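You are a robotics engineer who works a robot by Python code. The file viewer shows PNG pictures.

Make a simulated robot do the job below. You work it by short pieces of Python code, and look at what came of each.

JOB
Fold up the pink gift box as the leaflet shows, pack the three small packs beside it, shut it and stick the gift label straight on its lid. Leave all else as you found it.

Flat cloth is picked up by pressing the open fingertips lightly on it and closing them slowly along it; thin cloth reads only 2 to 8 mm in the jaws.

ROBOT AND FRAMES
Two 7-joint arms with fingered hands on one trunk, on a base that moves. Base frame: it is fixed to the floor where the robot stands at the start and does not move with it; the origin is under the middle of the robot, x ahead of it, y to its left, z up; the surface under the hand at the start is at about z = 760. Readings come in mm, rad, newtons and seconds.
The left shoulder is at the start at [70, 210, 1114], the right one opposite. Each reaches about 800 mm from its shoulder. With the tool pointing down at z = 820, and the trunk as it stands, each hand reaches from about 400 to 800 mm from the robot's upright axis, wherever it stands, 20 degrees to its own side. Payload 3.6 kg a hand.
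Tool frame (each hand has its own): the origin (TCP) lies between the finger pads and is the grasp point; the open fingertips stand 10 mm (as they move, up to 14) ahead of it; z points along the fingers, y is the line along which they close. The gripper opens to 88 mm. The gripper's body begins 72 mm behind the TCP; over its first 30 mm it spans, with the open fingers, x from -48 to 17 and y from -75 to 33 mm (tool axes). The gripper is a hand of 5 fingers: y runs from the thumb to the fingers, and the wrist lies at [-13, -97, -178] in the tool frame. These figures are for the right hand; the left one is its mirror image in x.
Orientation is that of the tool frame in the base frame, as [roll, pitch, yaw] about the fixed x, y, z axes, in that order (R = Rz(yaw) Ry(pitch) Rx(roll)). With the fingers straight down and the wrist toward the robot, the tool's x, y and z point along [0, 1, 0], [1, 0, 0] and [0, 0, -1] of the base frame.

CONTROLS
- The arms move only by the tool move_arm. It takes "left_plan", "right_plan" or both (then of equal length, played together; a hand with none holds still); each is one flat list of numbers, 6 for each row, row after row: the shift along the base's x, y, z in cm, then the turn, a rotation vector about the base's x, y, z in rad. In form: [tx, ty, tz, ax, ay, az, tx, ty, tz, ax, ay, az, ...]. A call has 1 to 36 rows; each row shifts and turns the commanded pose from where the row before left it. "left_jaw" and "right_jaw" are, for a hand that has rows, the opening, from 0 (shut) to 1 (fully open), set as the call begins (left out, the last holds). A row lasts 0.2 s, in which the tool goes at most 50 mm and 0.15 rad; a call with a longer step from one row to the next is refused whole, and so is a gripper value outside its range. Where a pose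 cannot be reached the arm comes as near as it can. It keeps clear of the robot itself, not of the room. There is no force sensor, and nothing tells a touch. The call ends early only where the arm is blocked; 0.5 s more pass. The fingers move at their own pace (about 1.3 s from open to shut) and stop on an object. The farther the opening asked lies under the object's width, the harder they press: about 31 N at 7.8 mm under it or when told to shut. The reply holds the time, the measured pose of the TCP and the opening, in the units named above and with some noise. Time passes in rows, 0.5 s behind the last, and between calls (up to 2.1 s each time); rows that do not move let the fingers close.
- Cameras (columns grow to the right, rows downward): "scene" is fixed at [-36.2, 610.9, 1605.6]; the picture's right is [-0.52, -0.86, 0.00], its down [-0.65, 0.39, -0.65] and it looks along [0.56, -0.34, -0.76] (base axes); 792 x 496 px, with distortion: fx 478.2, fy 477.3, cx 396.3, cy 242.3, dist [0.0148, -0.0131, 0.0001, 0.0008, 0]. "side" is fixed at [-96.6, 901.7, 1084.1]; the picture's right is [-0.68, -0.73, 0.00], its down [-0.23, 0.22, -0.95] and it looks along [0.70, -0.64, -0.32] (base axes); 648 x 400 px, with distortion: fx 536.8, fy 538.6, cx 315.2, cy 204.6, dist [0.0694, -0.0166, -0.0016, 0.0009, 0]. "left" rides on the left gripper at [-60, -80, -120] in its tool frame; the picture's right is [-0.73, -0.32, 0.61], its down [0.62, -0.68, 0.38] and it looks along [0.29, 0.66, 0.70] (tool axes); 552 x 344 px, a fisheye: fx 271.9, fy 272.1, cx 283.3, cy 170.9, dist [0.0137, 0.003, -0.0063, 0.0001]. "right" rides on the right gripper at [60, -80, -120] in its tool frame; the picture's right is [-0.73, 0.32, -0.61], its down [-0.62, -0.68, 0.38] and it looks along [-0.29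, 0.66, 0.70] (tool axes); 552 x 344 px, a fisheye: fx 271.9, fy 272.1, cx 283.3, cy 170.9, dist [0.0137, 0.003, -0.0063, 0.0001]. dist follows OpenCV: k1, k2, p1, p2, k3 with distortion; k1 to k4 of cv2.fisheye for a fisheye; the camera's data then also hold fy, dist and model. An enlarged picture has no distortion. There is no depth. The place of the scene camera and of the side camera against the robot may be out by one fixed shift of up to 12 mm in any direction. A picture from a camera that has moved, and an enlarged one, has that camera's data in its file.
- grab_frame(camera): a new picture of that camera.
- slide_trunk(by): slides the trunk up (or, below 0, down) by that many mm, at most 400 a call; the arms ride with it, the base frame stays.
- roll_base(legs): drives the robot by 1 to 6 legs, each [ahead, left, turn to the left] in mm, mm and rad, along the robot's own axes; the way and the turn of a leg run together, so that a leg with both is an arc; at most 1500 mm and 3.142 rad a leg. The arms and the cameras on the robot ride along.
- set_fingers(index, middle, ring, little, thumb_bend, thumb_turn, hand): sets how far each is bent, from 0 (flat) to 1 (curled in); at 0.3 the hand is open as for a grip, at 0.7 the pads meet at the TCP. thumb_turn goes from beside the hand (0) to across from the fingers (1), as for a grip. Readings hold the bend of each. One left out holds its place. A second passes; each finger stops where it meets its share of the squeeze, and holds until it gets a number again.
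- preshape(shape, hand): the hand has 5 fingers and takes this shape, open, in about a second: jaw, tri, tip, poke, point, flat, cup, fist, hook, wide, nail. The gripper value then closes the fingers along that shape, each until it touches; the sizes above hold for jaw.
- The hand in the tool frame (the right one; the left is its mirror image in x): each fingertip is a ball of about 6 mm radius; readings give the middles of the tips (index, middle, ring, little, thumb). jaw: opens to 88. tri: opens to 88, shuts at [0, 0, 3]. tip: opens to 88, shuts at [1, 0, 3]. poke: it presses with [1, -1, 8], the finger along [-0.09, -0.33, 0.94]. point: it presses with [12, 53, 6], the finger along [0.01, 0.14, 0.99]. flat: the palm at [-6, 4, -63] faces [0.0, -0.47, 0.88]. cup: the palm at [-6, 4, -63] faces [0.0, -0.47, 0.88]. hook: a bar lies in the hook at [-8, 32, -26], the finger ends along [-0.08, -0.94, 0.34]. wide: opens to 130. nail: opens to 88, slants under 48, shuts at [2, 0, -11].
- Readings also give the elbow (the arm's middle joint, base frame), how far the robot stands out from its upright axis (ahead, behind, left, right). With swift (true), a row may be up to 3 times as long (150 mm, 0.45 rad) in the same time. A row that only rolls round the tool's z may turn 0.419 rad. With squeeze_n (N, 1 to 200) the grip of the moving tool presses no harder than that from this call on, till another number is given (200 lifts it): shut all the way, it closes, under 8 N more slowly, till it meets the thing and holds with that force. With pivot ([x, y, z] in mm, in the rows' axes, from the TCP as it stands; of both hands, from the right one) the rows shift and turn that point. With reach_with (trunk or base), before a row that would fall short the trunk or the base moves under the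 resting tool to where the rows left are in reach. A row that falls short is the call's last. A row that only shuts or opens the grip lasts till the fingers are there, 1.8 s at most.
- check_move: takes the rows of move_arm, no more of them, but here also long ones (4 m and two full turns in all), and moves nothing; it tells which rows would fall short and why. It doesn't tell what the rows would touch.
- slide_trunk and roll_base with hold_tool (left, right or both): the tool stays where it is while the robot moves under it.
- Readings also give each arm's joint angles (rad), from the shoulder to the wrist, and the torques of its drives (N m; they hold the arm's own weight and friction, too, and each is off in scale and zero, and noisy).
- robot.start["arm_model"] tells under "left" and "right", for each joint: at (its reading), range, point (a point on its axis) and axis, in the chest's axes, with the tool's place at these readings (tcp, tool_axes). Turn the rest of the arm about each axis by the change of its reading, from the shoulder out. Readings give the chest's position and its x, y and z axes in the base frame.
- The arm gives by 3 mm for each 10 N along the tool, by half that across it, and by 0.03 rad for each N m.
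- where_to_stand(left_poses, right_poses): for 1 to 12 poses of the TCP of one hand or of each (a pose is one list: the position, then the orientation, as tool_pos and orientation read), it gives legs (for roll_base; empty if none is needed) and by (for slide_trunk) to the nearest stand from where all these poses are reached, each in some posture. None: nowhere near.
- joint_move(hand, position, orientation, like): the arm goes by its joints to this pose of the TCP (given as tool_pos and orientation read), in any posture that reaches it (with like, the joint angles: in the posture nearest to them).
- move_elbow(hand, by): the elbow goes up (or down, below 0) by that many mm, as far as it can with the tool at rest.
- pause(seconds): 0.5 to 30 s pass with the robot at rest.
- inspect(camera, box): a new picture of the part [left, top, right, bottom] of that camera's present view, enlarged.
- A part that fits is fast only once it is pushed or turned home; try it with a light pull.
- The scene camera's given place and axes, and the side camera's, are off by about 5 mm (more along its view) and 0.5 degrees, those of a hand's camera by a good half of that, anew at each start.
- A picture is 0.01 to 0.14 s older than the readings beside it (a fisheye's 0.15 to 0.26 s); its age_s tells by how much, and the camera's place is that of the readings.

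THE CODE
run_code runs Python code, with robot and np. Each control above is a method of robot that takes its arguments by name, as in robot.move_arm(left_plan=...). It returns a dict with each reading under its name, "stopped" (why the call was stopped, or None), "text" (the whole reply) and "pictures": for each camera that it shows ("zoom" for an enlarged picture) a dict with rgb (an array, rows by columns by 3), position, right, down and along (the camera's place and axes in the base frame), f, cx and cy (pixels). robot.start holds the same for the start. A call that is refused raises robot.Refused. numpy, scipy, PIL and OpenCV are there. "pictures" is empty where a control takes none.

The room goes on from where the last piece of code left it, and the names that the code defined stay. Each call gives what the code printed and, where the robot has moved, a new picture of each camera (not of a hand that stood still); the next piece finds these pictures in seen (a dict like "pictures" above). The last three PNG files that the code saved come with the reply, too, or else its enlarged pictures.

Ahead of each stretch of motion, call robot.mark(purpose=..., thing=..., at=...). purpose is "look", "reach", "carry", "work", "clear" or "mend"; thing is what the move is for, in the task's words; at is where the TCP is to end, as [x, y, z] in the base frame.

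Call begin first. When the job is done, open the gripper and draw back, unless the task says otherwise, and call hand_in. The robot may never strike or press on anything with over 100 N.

Request:
begin()

```text
The code runs in /workdir/runs/start0.
t: 0.0
left_tool_pos: [404.6, 401.4, 1016.4]
left_orientation: [-3.14, 0.003, 1.572]
left_grip_width: 87.7
left_shape: jaw
left_bend: [0.3, 0.3, 0.3, 0.3, 0.3, 0.97]
left_fingertips: [[-4.4, 48.6, 2.4], [9.9, 49.7, 3.1], [22.8, 49.8, -0.3], [36.3, 48.5, -16.0], [0.2, -49.5, 0.4]]
left_joint angles: [0.531, 2.056, -0.513, 2.213, 1.644, -0.791, 0.51]
left_joint torques: [3.14, 8.3, 5.74, -1.46, -0.17, 0.44, 0.03]
left_elbow: [27.3, 488.2, 1242.9]
right_tool_pos: [447.0, -4.6, 980.1]
right_orientation: [3.141, -0.001, 1.569]
right_grip_width: 87.6
right_shape: jaw
right_bend: [0.3, 0.3, 0.3, 0.3, 0.3, 0.97]
right_fingertips: [[4.6, 48.6, 2.8], [-8.5, 50.2, 3.8], [-23.2, 49.5, -0.7], [-35.6, 48.5, -16.3], [-0.2, -50.7, 0.7]]
right_joint angles: [1.983, 0.401, -1.817, 2.136, 1.203, -1.412, 1.794]
right_joint torques: [11.45, -0.46, 5.36, -2.54, -0.4, -0.02, 0.04]
right_elbow: [338.8, -305.1, 1223.6]
trunk travel left (down, up): [-650.0, 290.0]
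robot x, y, heading: [-2.0, -1.0, -0.001]
stands out: [510.0, 267.0, 563.0, 365.0]
chest position: [1.6, 0.7, 1114.2]
chest axes: [[1.0, 0.0, -0.002], [0.0, 1.0, -0.0013], [0.002, 0.0013, 1.0]]
at 0 s; pictures: scene, right, left, side
```

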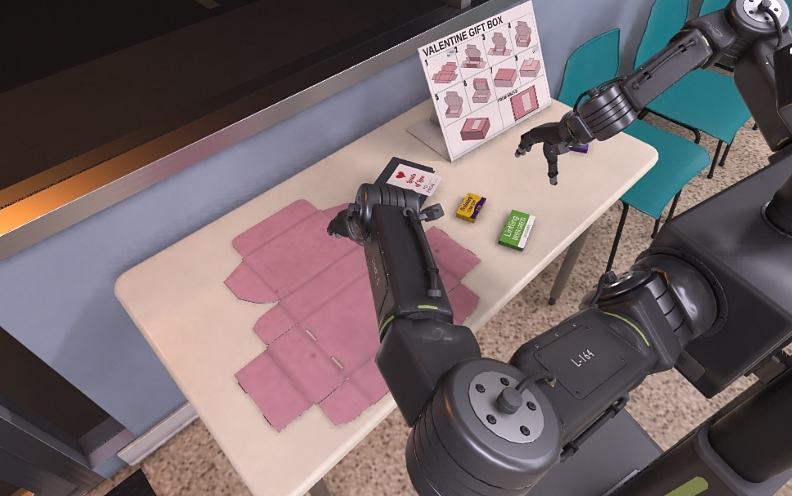

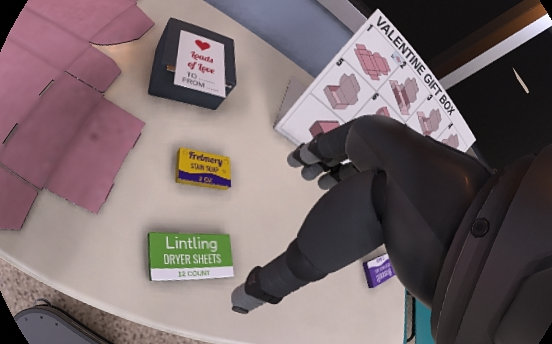

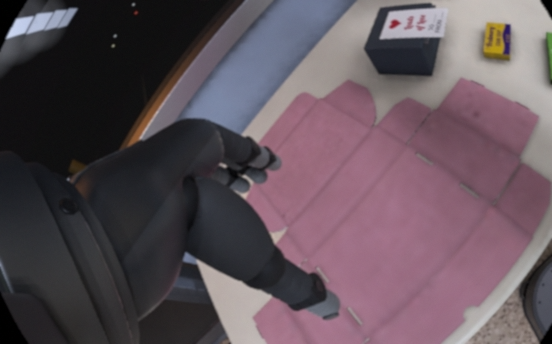

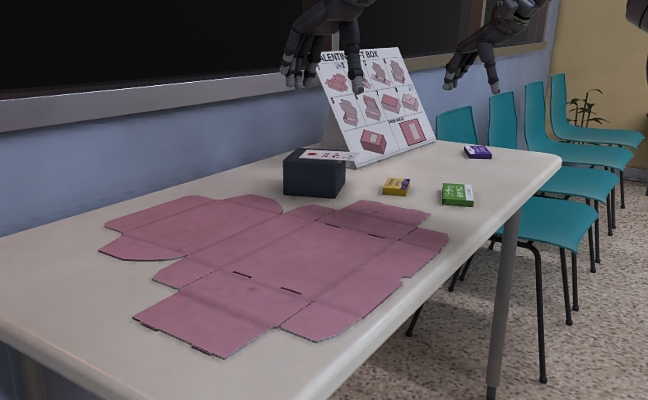

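```python
from PIL import Image
import cv2
def sv(p,name):
    Image.fromarray(p['rgb']).save(name)
r=robot.inspect(camera="scene",box=[410,0,570,165]); print(r['text']); sv(r['pictures']['zoom'],'leaf.png')
print({k:v for k,v in r['pictures']['zoom'].items() if k!='rgb'}, r['pictures']['zoom']['rgb'].shape)
print(robot.start.keys())
print(robot.start['arm_model'])
```

```text
3.02 times; it has an f, cx and cy of its own
{'position': array([ -36.2,  610.9, 1605.6]), 'right': array([-0.5155, -0.8569,  0.    ]), 'down': array([-0.6501,  0.3911, -0.6515]), 'along': array([ 0.5583, -0.3359, -0.7586]), 'f': 1445.3, 'cx': 113.7, 'cy': 731.5, 'age_s': 0.025} (498, 792, 3)
dict_keys(['stopped', 'text', 't', 'left_tool_pos', 'left_orientation', 'left_grip_width', 'left_shape', 'left_bend', 'left_fingertips', 'left_joint angles', 'left_joint torques', 'left_elbow', 'right_tool_pos', 'right_orientation', 'right_grip_width', 'right_shape', 'right_bend', 'right_fingertips', 'right_joint angles', 'right_joint torques', 'right_elbow', 'trunk travel left (down, up)', 'robot x, y, heading', 'stands out', 'chest position', 'chest axes', 'pictures', 'arm_model'])
{'left': {'at': [0.5311, 2.0567, -0.51382, 2.21395, 1.64427, -0.78994, 0.50981], 'range': [[-1.15192, 2.96706], [-0.40143, 2.56563], [-2.56563, 2.56563], [0.03491, 2.51327], [-2.86234, 2.86234], [-1.41372, 1.41372], [-3.00197, 3.00197]], 'point': [[67.8, 140.9, 0.5], [67.8, 208.8, 0.6], [46.0, 290.2, 37.7], [23.3, 486.6, 126.3], [120.3, 478.9, 119.5], [302.4, 410.4, 82.4], [335.6, 410.4, 38.6]], 'axis': [[0.0, -1.0, -0.0013], [0.8612, -0.0007, 0.5082], [0.2374, -0.8837, -0.4034], [-0.0319, 0.4079, -0.9124], [-0.9193, 0.3463, 0.187], [-0.3889, -0.8724, -0.2961], [-0.6041, -0.0012, 0.7969]], 'slides': [False, False, False, False,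 False, False, False], 'tcp': [399.8, 398.0, -95.1], 'tool_axes': [[-0.0001, 1.0, 0.0014], [1.0, 0.0, 0.0029], [0.0029, 0.0014, -1.0]]}, 'right': {'at': [1.98234, 0.40177, -1.81671, 2.13646, 1.20253, -1.41145, 1.79385], 'range': [[-1.15192, 2.96706], [-0.40143, 2.56563], [-2.56563, 2.56563], [0.03491, 2.51327], [-2.86234, 2.86234], [-1.41372, 1.41372], [-3.00197, 3.00197]], 'point': [[67.8, -143.8, 0.1], [67.8, -211.7, 0.0], [145.4, -247.8, 34.0], [339.3, -305.9, 111.3], [359.9, -211.8, 95.4], [344.9, -20.9, 44.6], [378.1, -20.9, 0.8]], 'axis': [[0.0, -1.0, -0.0013], [0.4019, 0.0012, -0.9157], [0.8428, -0.3916, 0.3694], [-0.3026, 0.2228, 0.9267], [-0.0758, 0.9636, -0.2564], [0.7774, 0.2182, 0.5899], [0.6045, 0.0002, -0.7966]], 'slides': [False, False, False, False, False, False, False], 'tcp': [442.4, -8.2, -132.9], 'tool_axes': [[0.0023, 1.0, 0.002], [1.0, -0.0023, 0.0033], [0.0033, 0.002, -1.0]]}}
at 0 s; pictures: leaf.png
```

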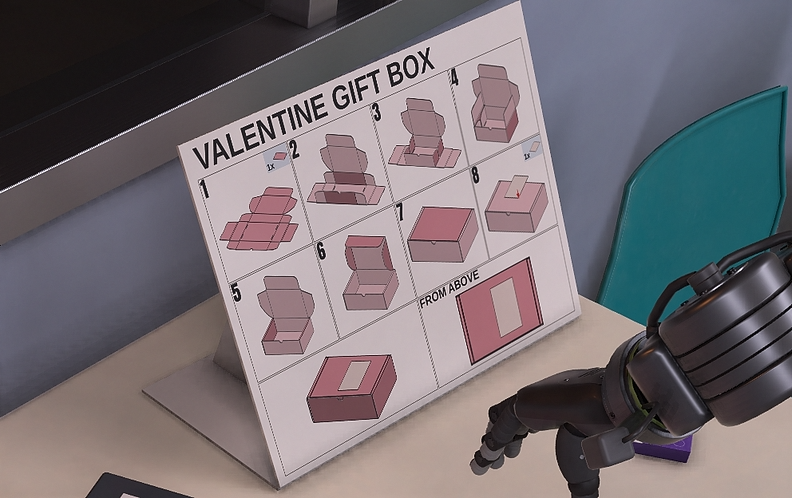

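```python
def zoom(cam,box,name,scale=1):
    r=robot.inspect(camera=cam,box=box); p=r['pictures']['zoom']
    im=Image.fromarray(p['rgb'])
    if scale!=1: im=im.resize((int(im.width*scale),int(im.height*scale)),Image.LANCZOS)
    im.save(name); print(r['text']); return p
zoom('scene',[420,40,495,90],'a.png',1.5)
zoom('scene',[475,15,545,65],'b.png',1.5)
zoom('scene',[430,72,505,122],'c.png',1.5)
```

```text
9.96 times; it has an f, cx and cy of its own
9.96 times; it has an f, cx and cy of its own
9.96 times; it has an f, cx and cy of its own
at 0 s; pictures: a.png, b.png, c.png
```

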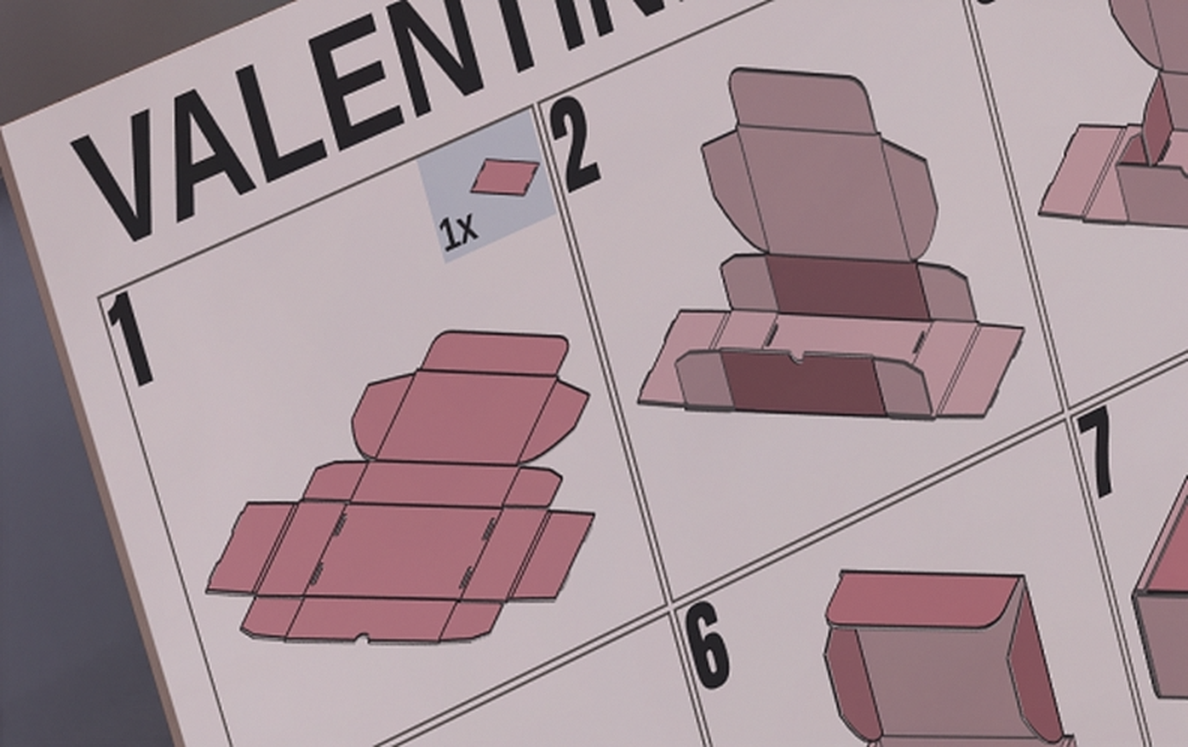

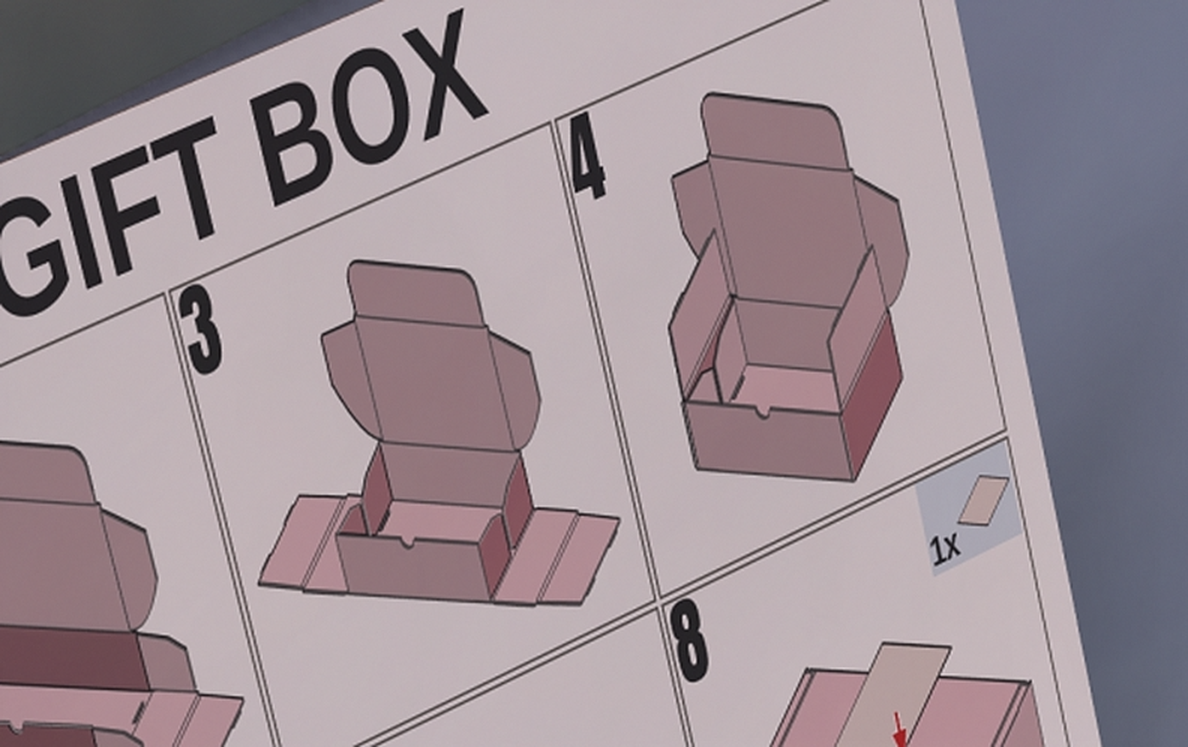

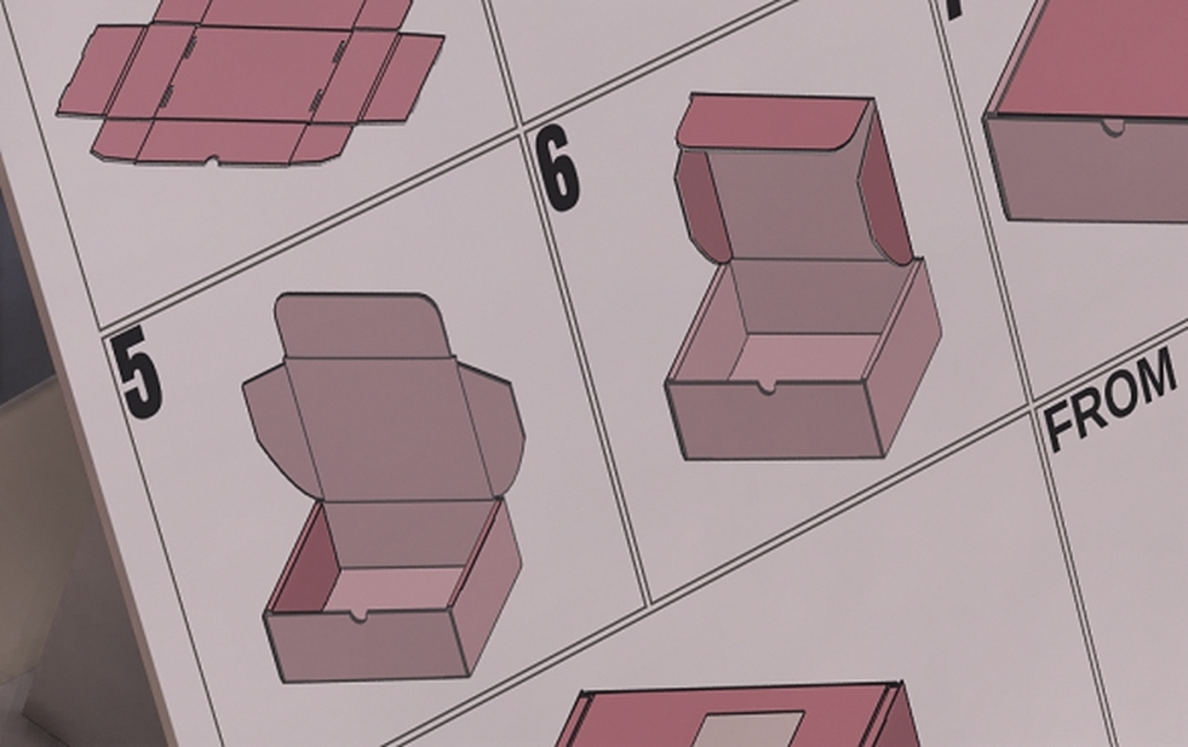

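```python
zoom('scene',[480,48,555,98],'a.png',1.5)
zoom('scene',[450,80,555,150],'b.png',1.5)
zoom('side',[310,40,445,170],'c.png',1.5)
```

```text
9.96 times; it has an f, cx and cy of its own
7.11 times; it has an f, cx and cy of its own
3.09 times; it has an f, cx and cy of its own
at 0 s; pictures: a.png, b.png, c.png
```

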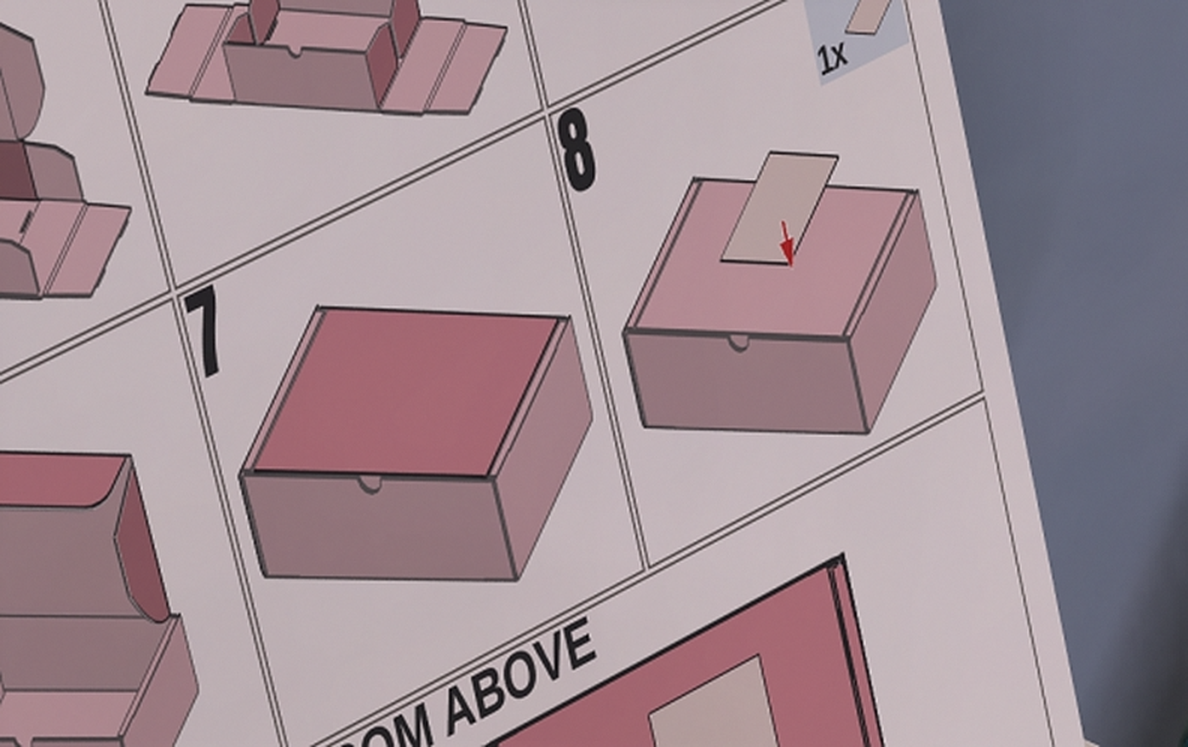

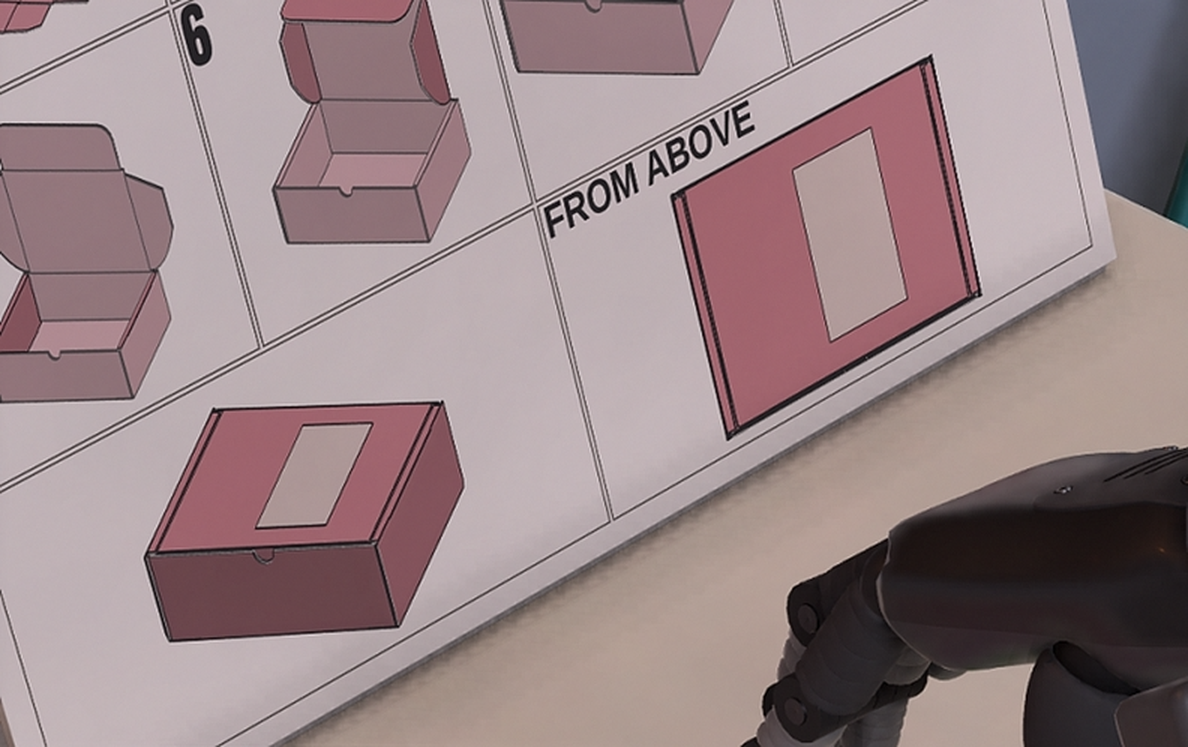

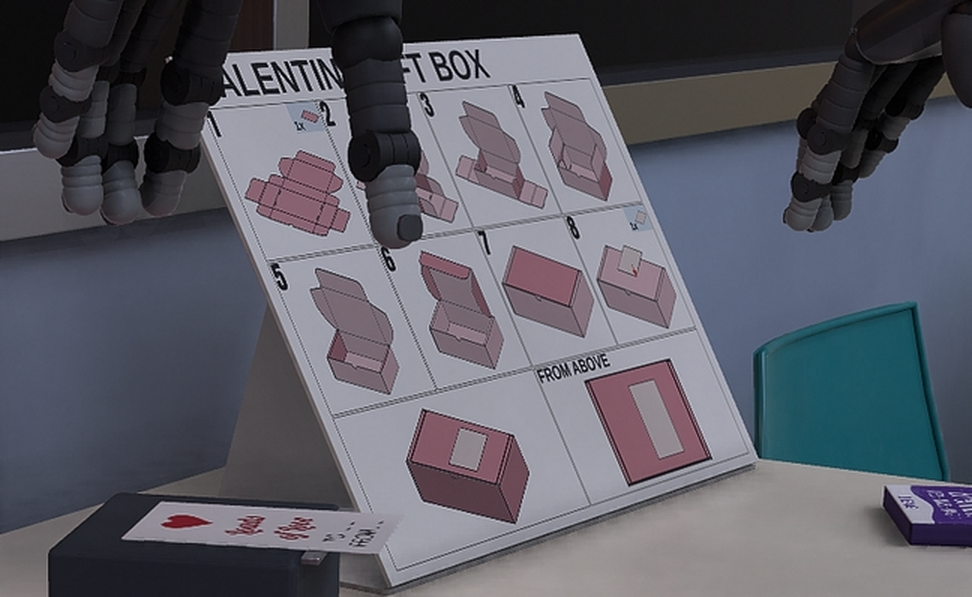

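```python
S0=robot.start['pictures']
for k,p in S0.items(): print(k,{a:b for a,b in p.items() if a!='rgb'})
zs1=zoom('scene',[210,180,490,440],'a.png',1.5)
zd1=zoom('side',[90,170,460,370],'b.png',1.8)
zl1=zoom('left',[230,50,552,344],'c.png',1.8)
```

```text
scene {'position': array([ -36.2,  610.9, 1605.6]), 'right': array([-0.5155, -0.8569,  0.    ]), 'down': array([-0.6501,  0.3911, -0.6515]), 'along': array([ 0.5583, -0.3359, -0.7586]), 'f': 478.2, 'cx': 396.3, 'cy': 242.3, 'fy': 477.3, 'dist': array([ 0.0148, -0.0131,  0.0001,  0.0008,  0.    ]), 'model': 'radial', 'age_s': 0.025}
right {'position': array([ 365.8,   53.1, 1099.2]), 'right': array([ 0.3217, -0.7269,  0.6067]), 'down': array([-0.6842, -0.6214, -0.3818]), 'along': array([ 0.6545, -0.2924, -0.6972]), 'f': 271.9, 'cx': 283.3, 'cy': 170.9, 'fy': 272.1, 'dist': array([ 0.0137,  0.003 , -0.0063,  0.0001]), 'model': 'fisheye', 'age_s': 0.24}
left {'position': array([ 324.5,  341.3, 1135.4]), 'right': array([-0.3233, -0.7274, -0.6053]), 'down': array([-0.6818,  0.6226, -0.3841]), 'along': array([ 0.6562,  0.2886, -0.6972]), 'f': 271.9, 'cx': 283.3, 'cy': 170.9, 'fy': 272.1, 'dist': array([ 0.0137,  0.003 , -0.0063,  0.0001]), 'model': 'fisheye', 'age_s': 0.167}
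side {'position': array([ -96.6,  901.7, 1084.1]), 'right': array([-0.6787, -0.7344,  0.    ]), 'down': array([-0.2332,  0.2155, -0.9483]), 'along': array([ 0.6964, -0.6436, -0.3175]), 'f': 536.8, 'cx': 315.2, 'cy': 204.6, 'fy': 538.6, 'dist': array([ 0.0694, -0.0166, -0.0016,  0.0009,  0.    ]), 'model': 'radial', 'age_s': 0.028}
1.92 times; it has an f, cx and cy of its own
1.77 times; it has an f, cx and cy of its own
0.70 times; it has an f, cx and cy of its own
at 0 s; pictures: a.png, b.png, c.png
```

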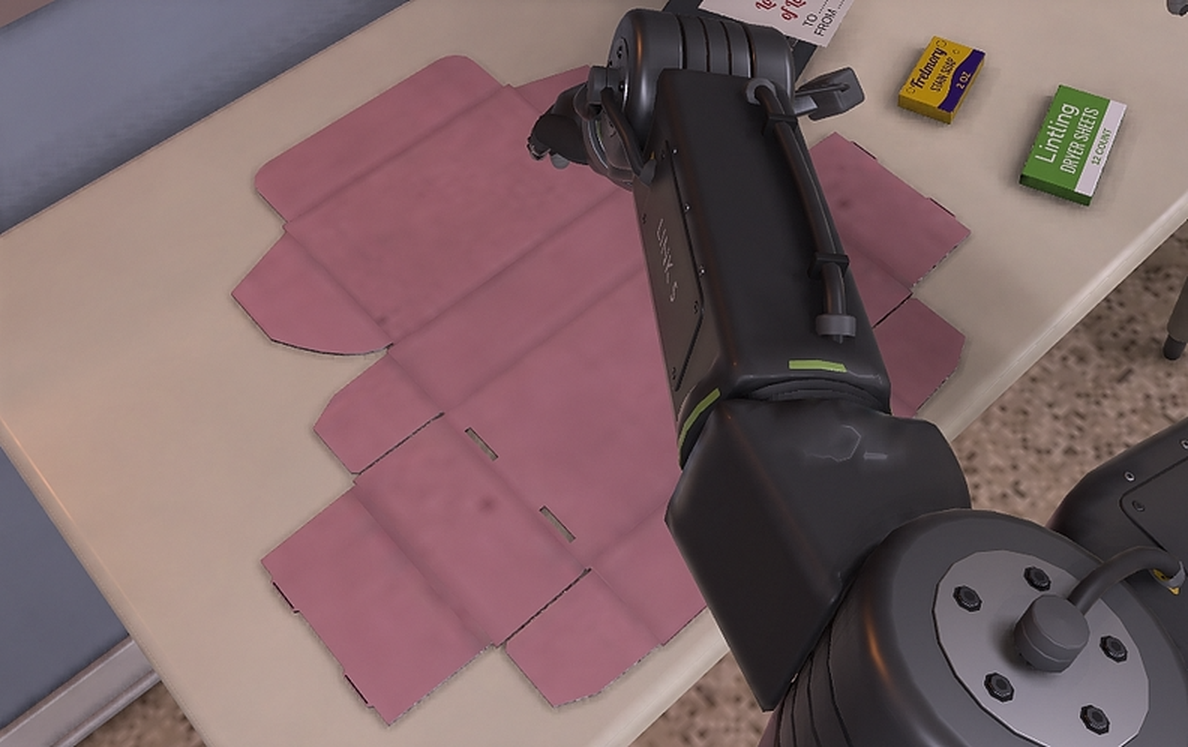

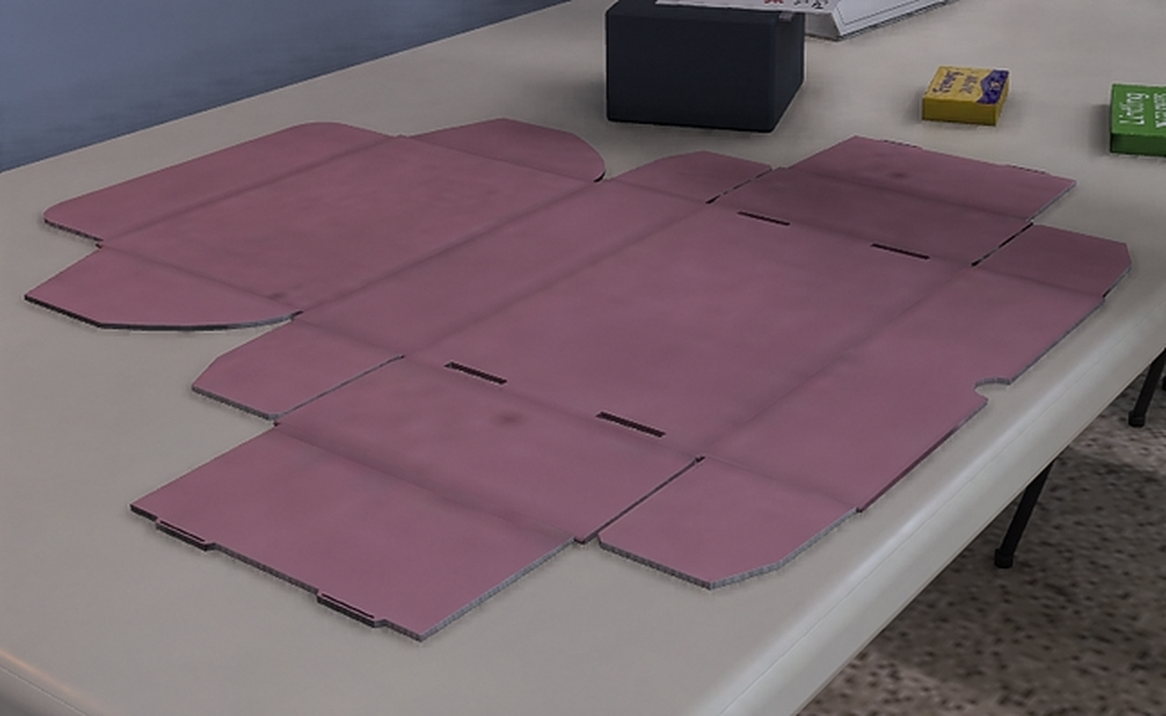

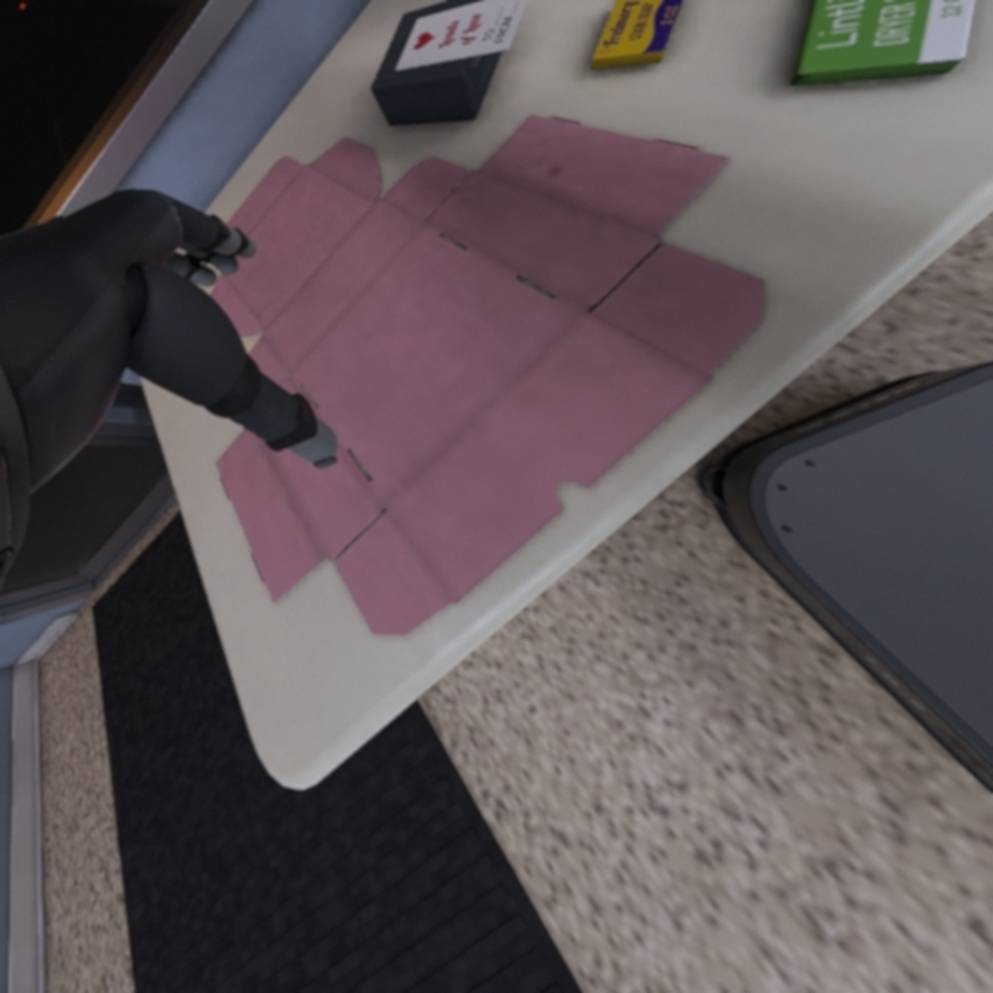

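```python
def proj(p,P):
    P=np.atleast_2d(np.array(P,float)); d=P-np.array(p['position'])
    x=d@np.array(p['right']); y=d@np.array(p['down']); z=d@np.array(p['along'])
    fy=p.get('fy',p['f']); m=p.get('model',None)
    if m=='fisheye':
        r=np.hypot(x,y); th=np.arctan2(r,z); k=p['dist']
        thd=th*(1+k[0]*th**2+k[1]*th**4+k[2]*th**6+k[3]*th**8)
        s=thd/np.maximum(r,1e-9); a=x*s;b=y*s
    else:
        zz=np.where(z>1,z,np.nan); a=x/zz;b=y/zz
        if m=='radial':
            k1,k2,p1,p2,k3=p['dist']; r2=a*a+b*b; f=1+k1*r2+k2*r2*r2+k3*r2**3
            a,b=a*f+2*p1*a*b+p2*(r2+2*a*a), b*f+p1*(r2+2*b*b)+2*p2*a*b
    return np.stack([p['f']*a+p['cx'],fy*b+p['cy']],-1)
def ray(p,u,v):
    fy=p.get('fy',p['f']); m=p.get('model',None)
    K=np.array([[p['f'],0,p['cx']],[0,fy,p['cy']],[0,0,1.]])
    if m=='fisheye':
        a=(u-p['cx'])/p['f']; b=(v-p['cy'])/fy; thd=np.hypot(a,b); th=thd;k=p['dist']
        for _ in range(20): th=thd/(1+k[0]*th**2+k[1]*th**4+k[2]*th**6+k[3]*th**8)
        s=np.sin(th)/max(thd,1e-9); c=np.array([a*s,b*s,np.cos(th)])
    elif m=='radial':
        q=cv2.undistortPoints(np.array([[[u,v]]],float),K,np.array(p['dist']))[0,0]; c=np.array([q[0],q[1],1])
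    else: c=np.array([(u-p['cx'])/p['f'],(v-p['cy'])/fy,1])
    d=c[0]*np.array(p['right'])+c[1]*np.array(p['down'])+c[2]*np.array(p['along'])
    return np.array(p['position'],float),d/np.linalg.norm(d)
def onz(p,u,v,z):
    o,d=ray(p,u,v); return o+d*(z-o[2])/d[2]
def tri(*rs):
    A=np.zeros((3,3));b=np.zeros(3)
    for o,d in rs:
        M=np.eye(3)-np.outer(d,d);A+=M;b+=M@o
    X=np.linalg.solve(A,b)
    return X,[round(float(np.linalg.norm(np.cross(X-o,d))),1) for o,d in rs]
from PIL import ImageDraw
def ortho(p,z,x0,x1,y0,y1,s=1.5,grid=50):
    # picture: up=+x, left=+y
    H=int((x1-x0)*s);W=int((y1-y0)*s)
    X=x1-(np.arange(H)+.5)/s;Y=y1-(np.arange(W)+.5)/s
    YY,XX=np.meshgrid(Y,X)
    uv=proj(p,np.stack([XX.ravel(),YY.ravel(),np.full(XX.size,z)],1)).astype(np.float32)
    uv=np.nan_to_num(uv,nan=-10)
    im=cv2.remap(p['rgb'],uv[:,0].reshape(H,W),uv[:,1].reshape(H,W),cv2.INTER_CUBIC)
    im=Image.fromarray(im);d=ImageDraw.Draw(im,'RGBA')
    if grid:
        for x in range(int(np.ceil(x0/grid))*grid,int(x1)+1,grid):
            v=(x1-x)*s;d.line([0,v,W,v],fill=(0,255,255,70));d.text((2,v-11),str(x),fill=(0,0,255,255))
        for y in range(int(np.ceil(y0/grid))*grid,int(y1)+1,grid):
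            u=(y1-y)*s;d.line([u,0,u,H],fill=(0,255,255,70));d.text((u+2,2),str(y),fill=(0,0,255,255))
    return im
ortho(zs1,762,250,850,50,750,1.6).save('a.png')
ortho(zd1,762,250,850,50,750,1.6).save('b.png')
ortho(S0['left'],762,250,850,50,750,1.6).save('c.png')
```

```text
at 0 s; pictures: a.png, b.png, c.png
```

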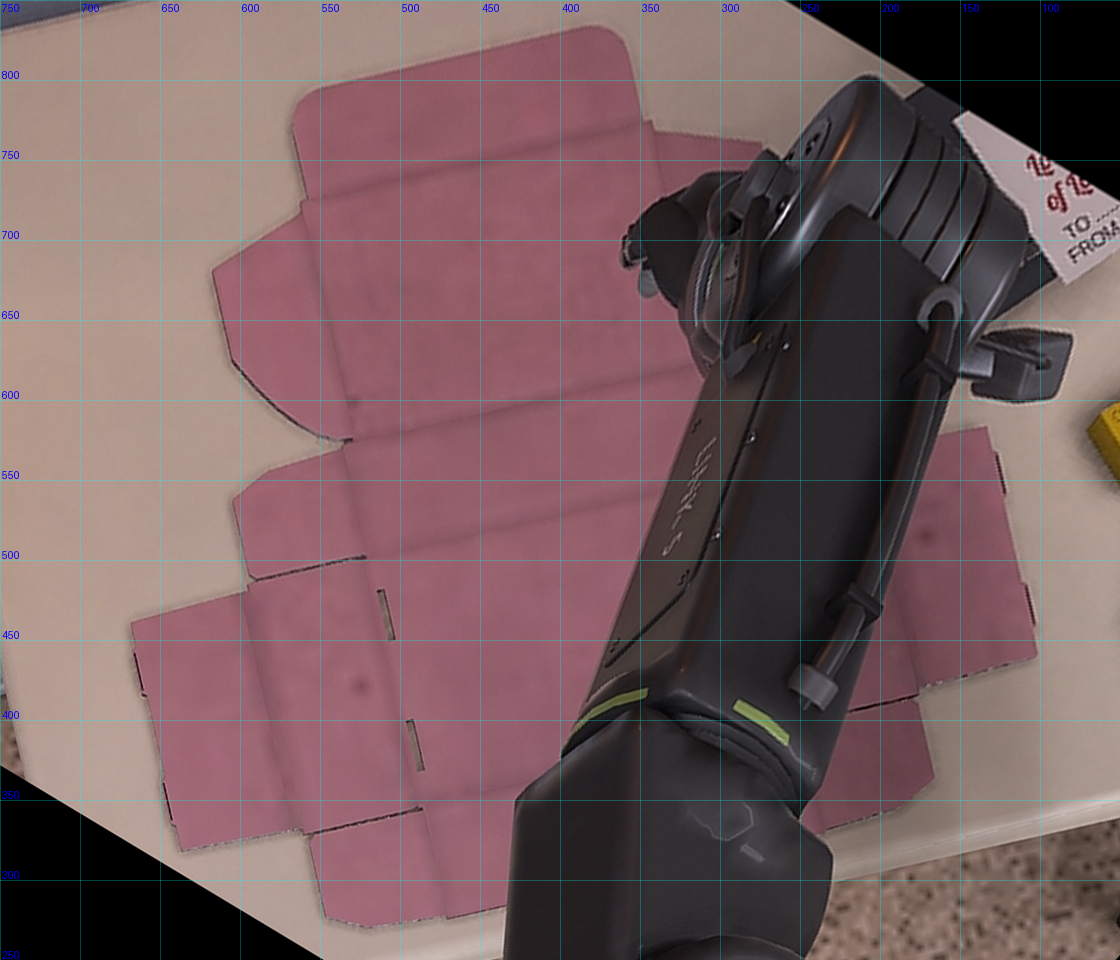

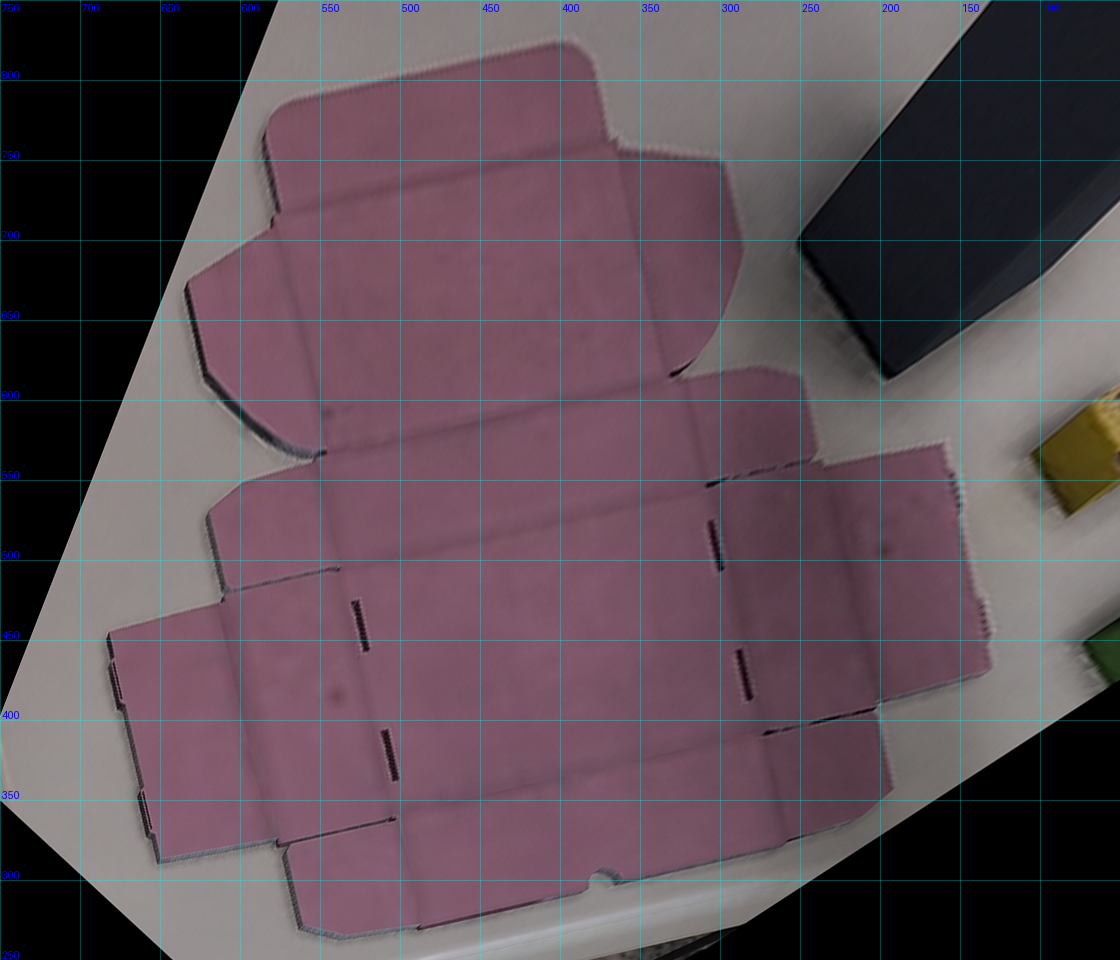

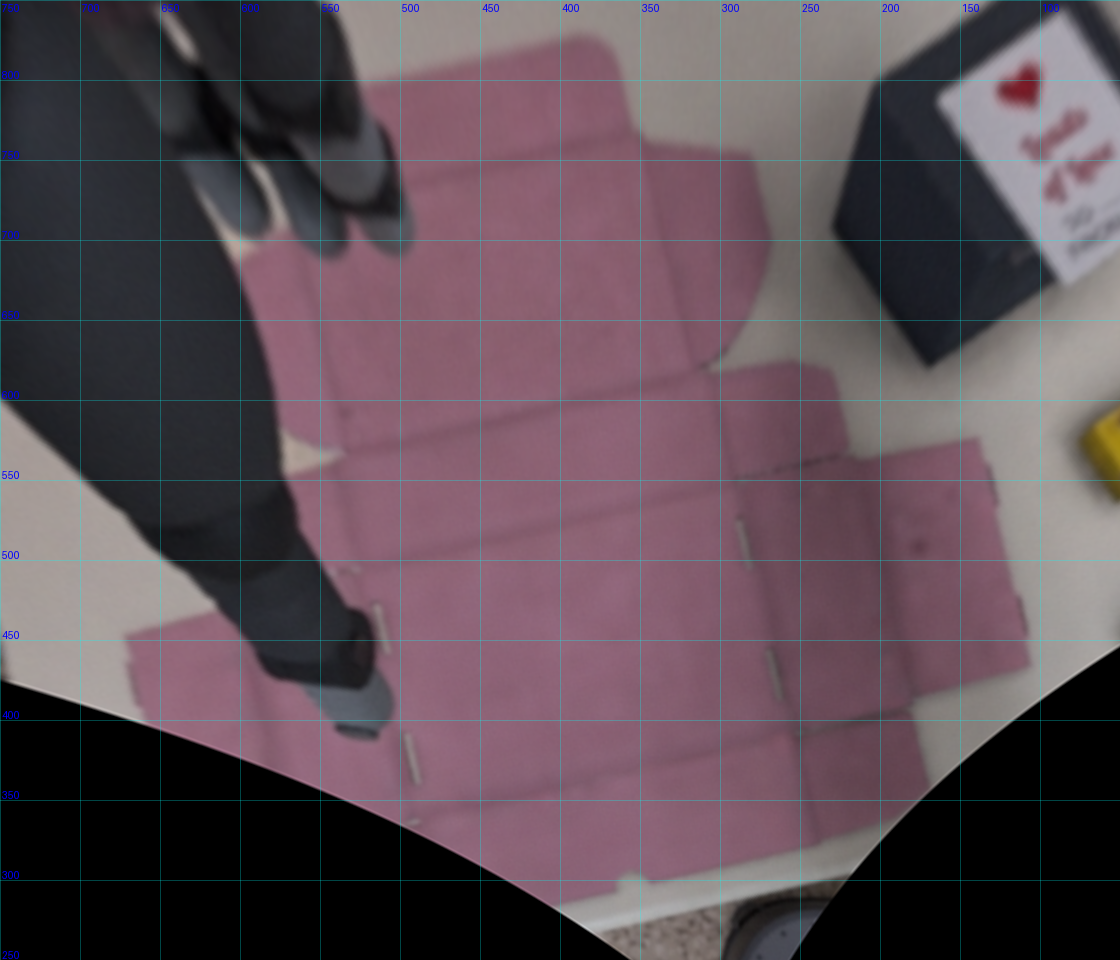

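```python
z1=zoom('side',[125,280,245,365],'a.png',1.8)
z2=zoom('side',[95,210,205,290],'b.png',1.8)
z3=zoom('side',[260,260,420,350],'c.png',1.8)
```

```text
4.71 times; it has an f, cx and cy of its own
5.01 times; it has an f, cx and cy of its own
4.06 times; it has an f, cx and cy of its own
at 0 s; pictures: a.png, b.png, c.png
```

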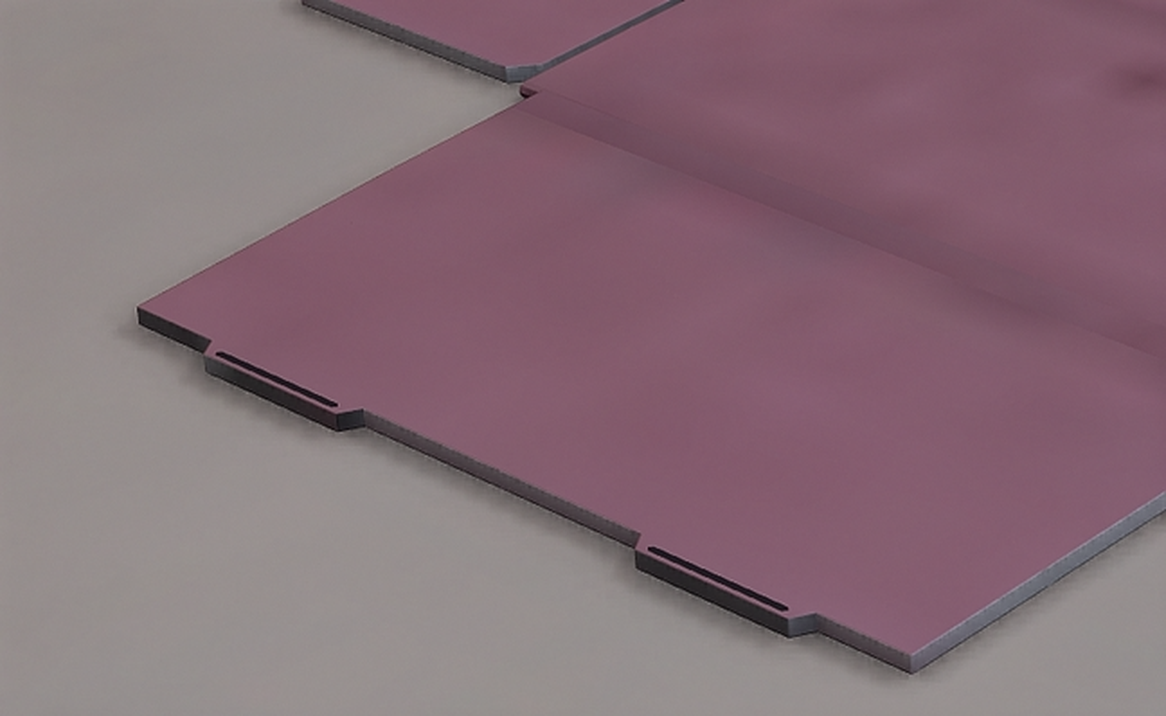

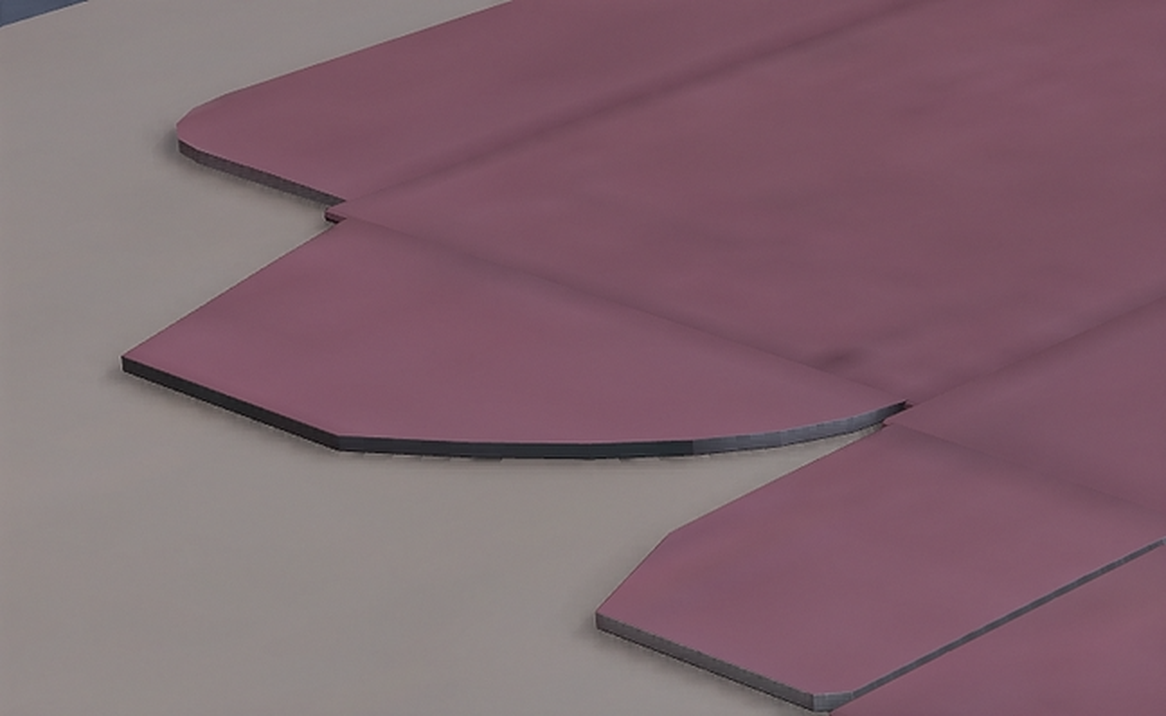

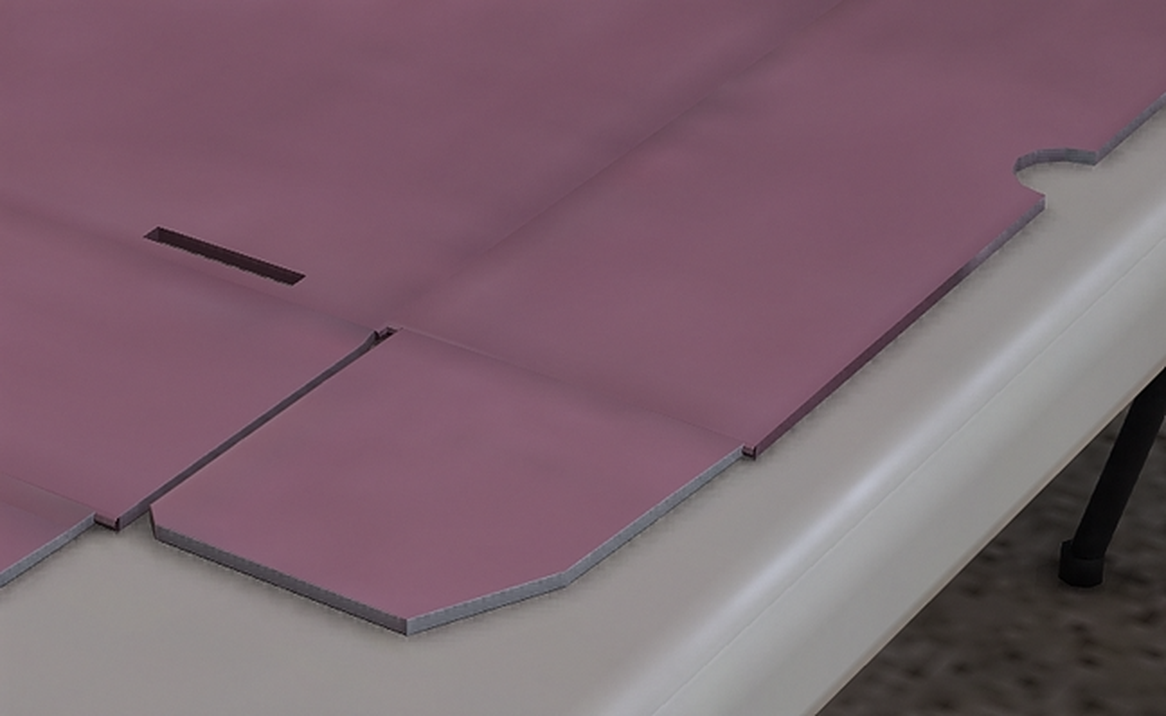

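```python
z4=zoom('side',[270,10,380,100],'a.png',1.8)
z5=zoom('side',[270,130,380,205],'b.png',1.8)
z6=zoom('right',[130,5,260,120],'c.png',1.8)
```

```text
4.51 times; it has an f, cx and cy of its own
5.33 times; it has an f, cx and cy of its own
3.14 times; it has an f, cx and cy of its own
at 0 s; pictures: a.png, b.png, c.png
```

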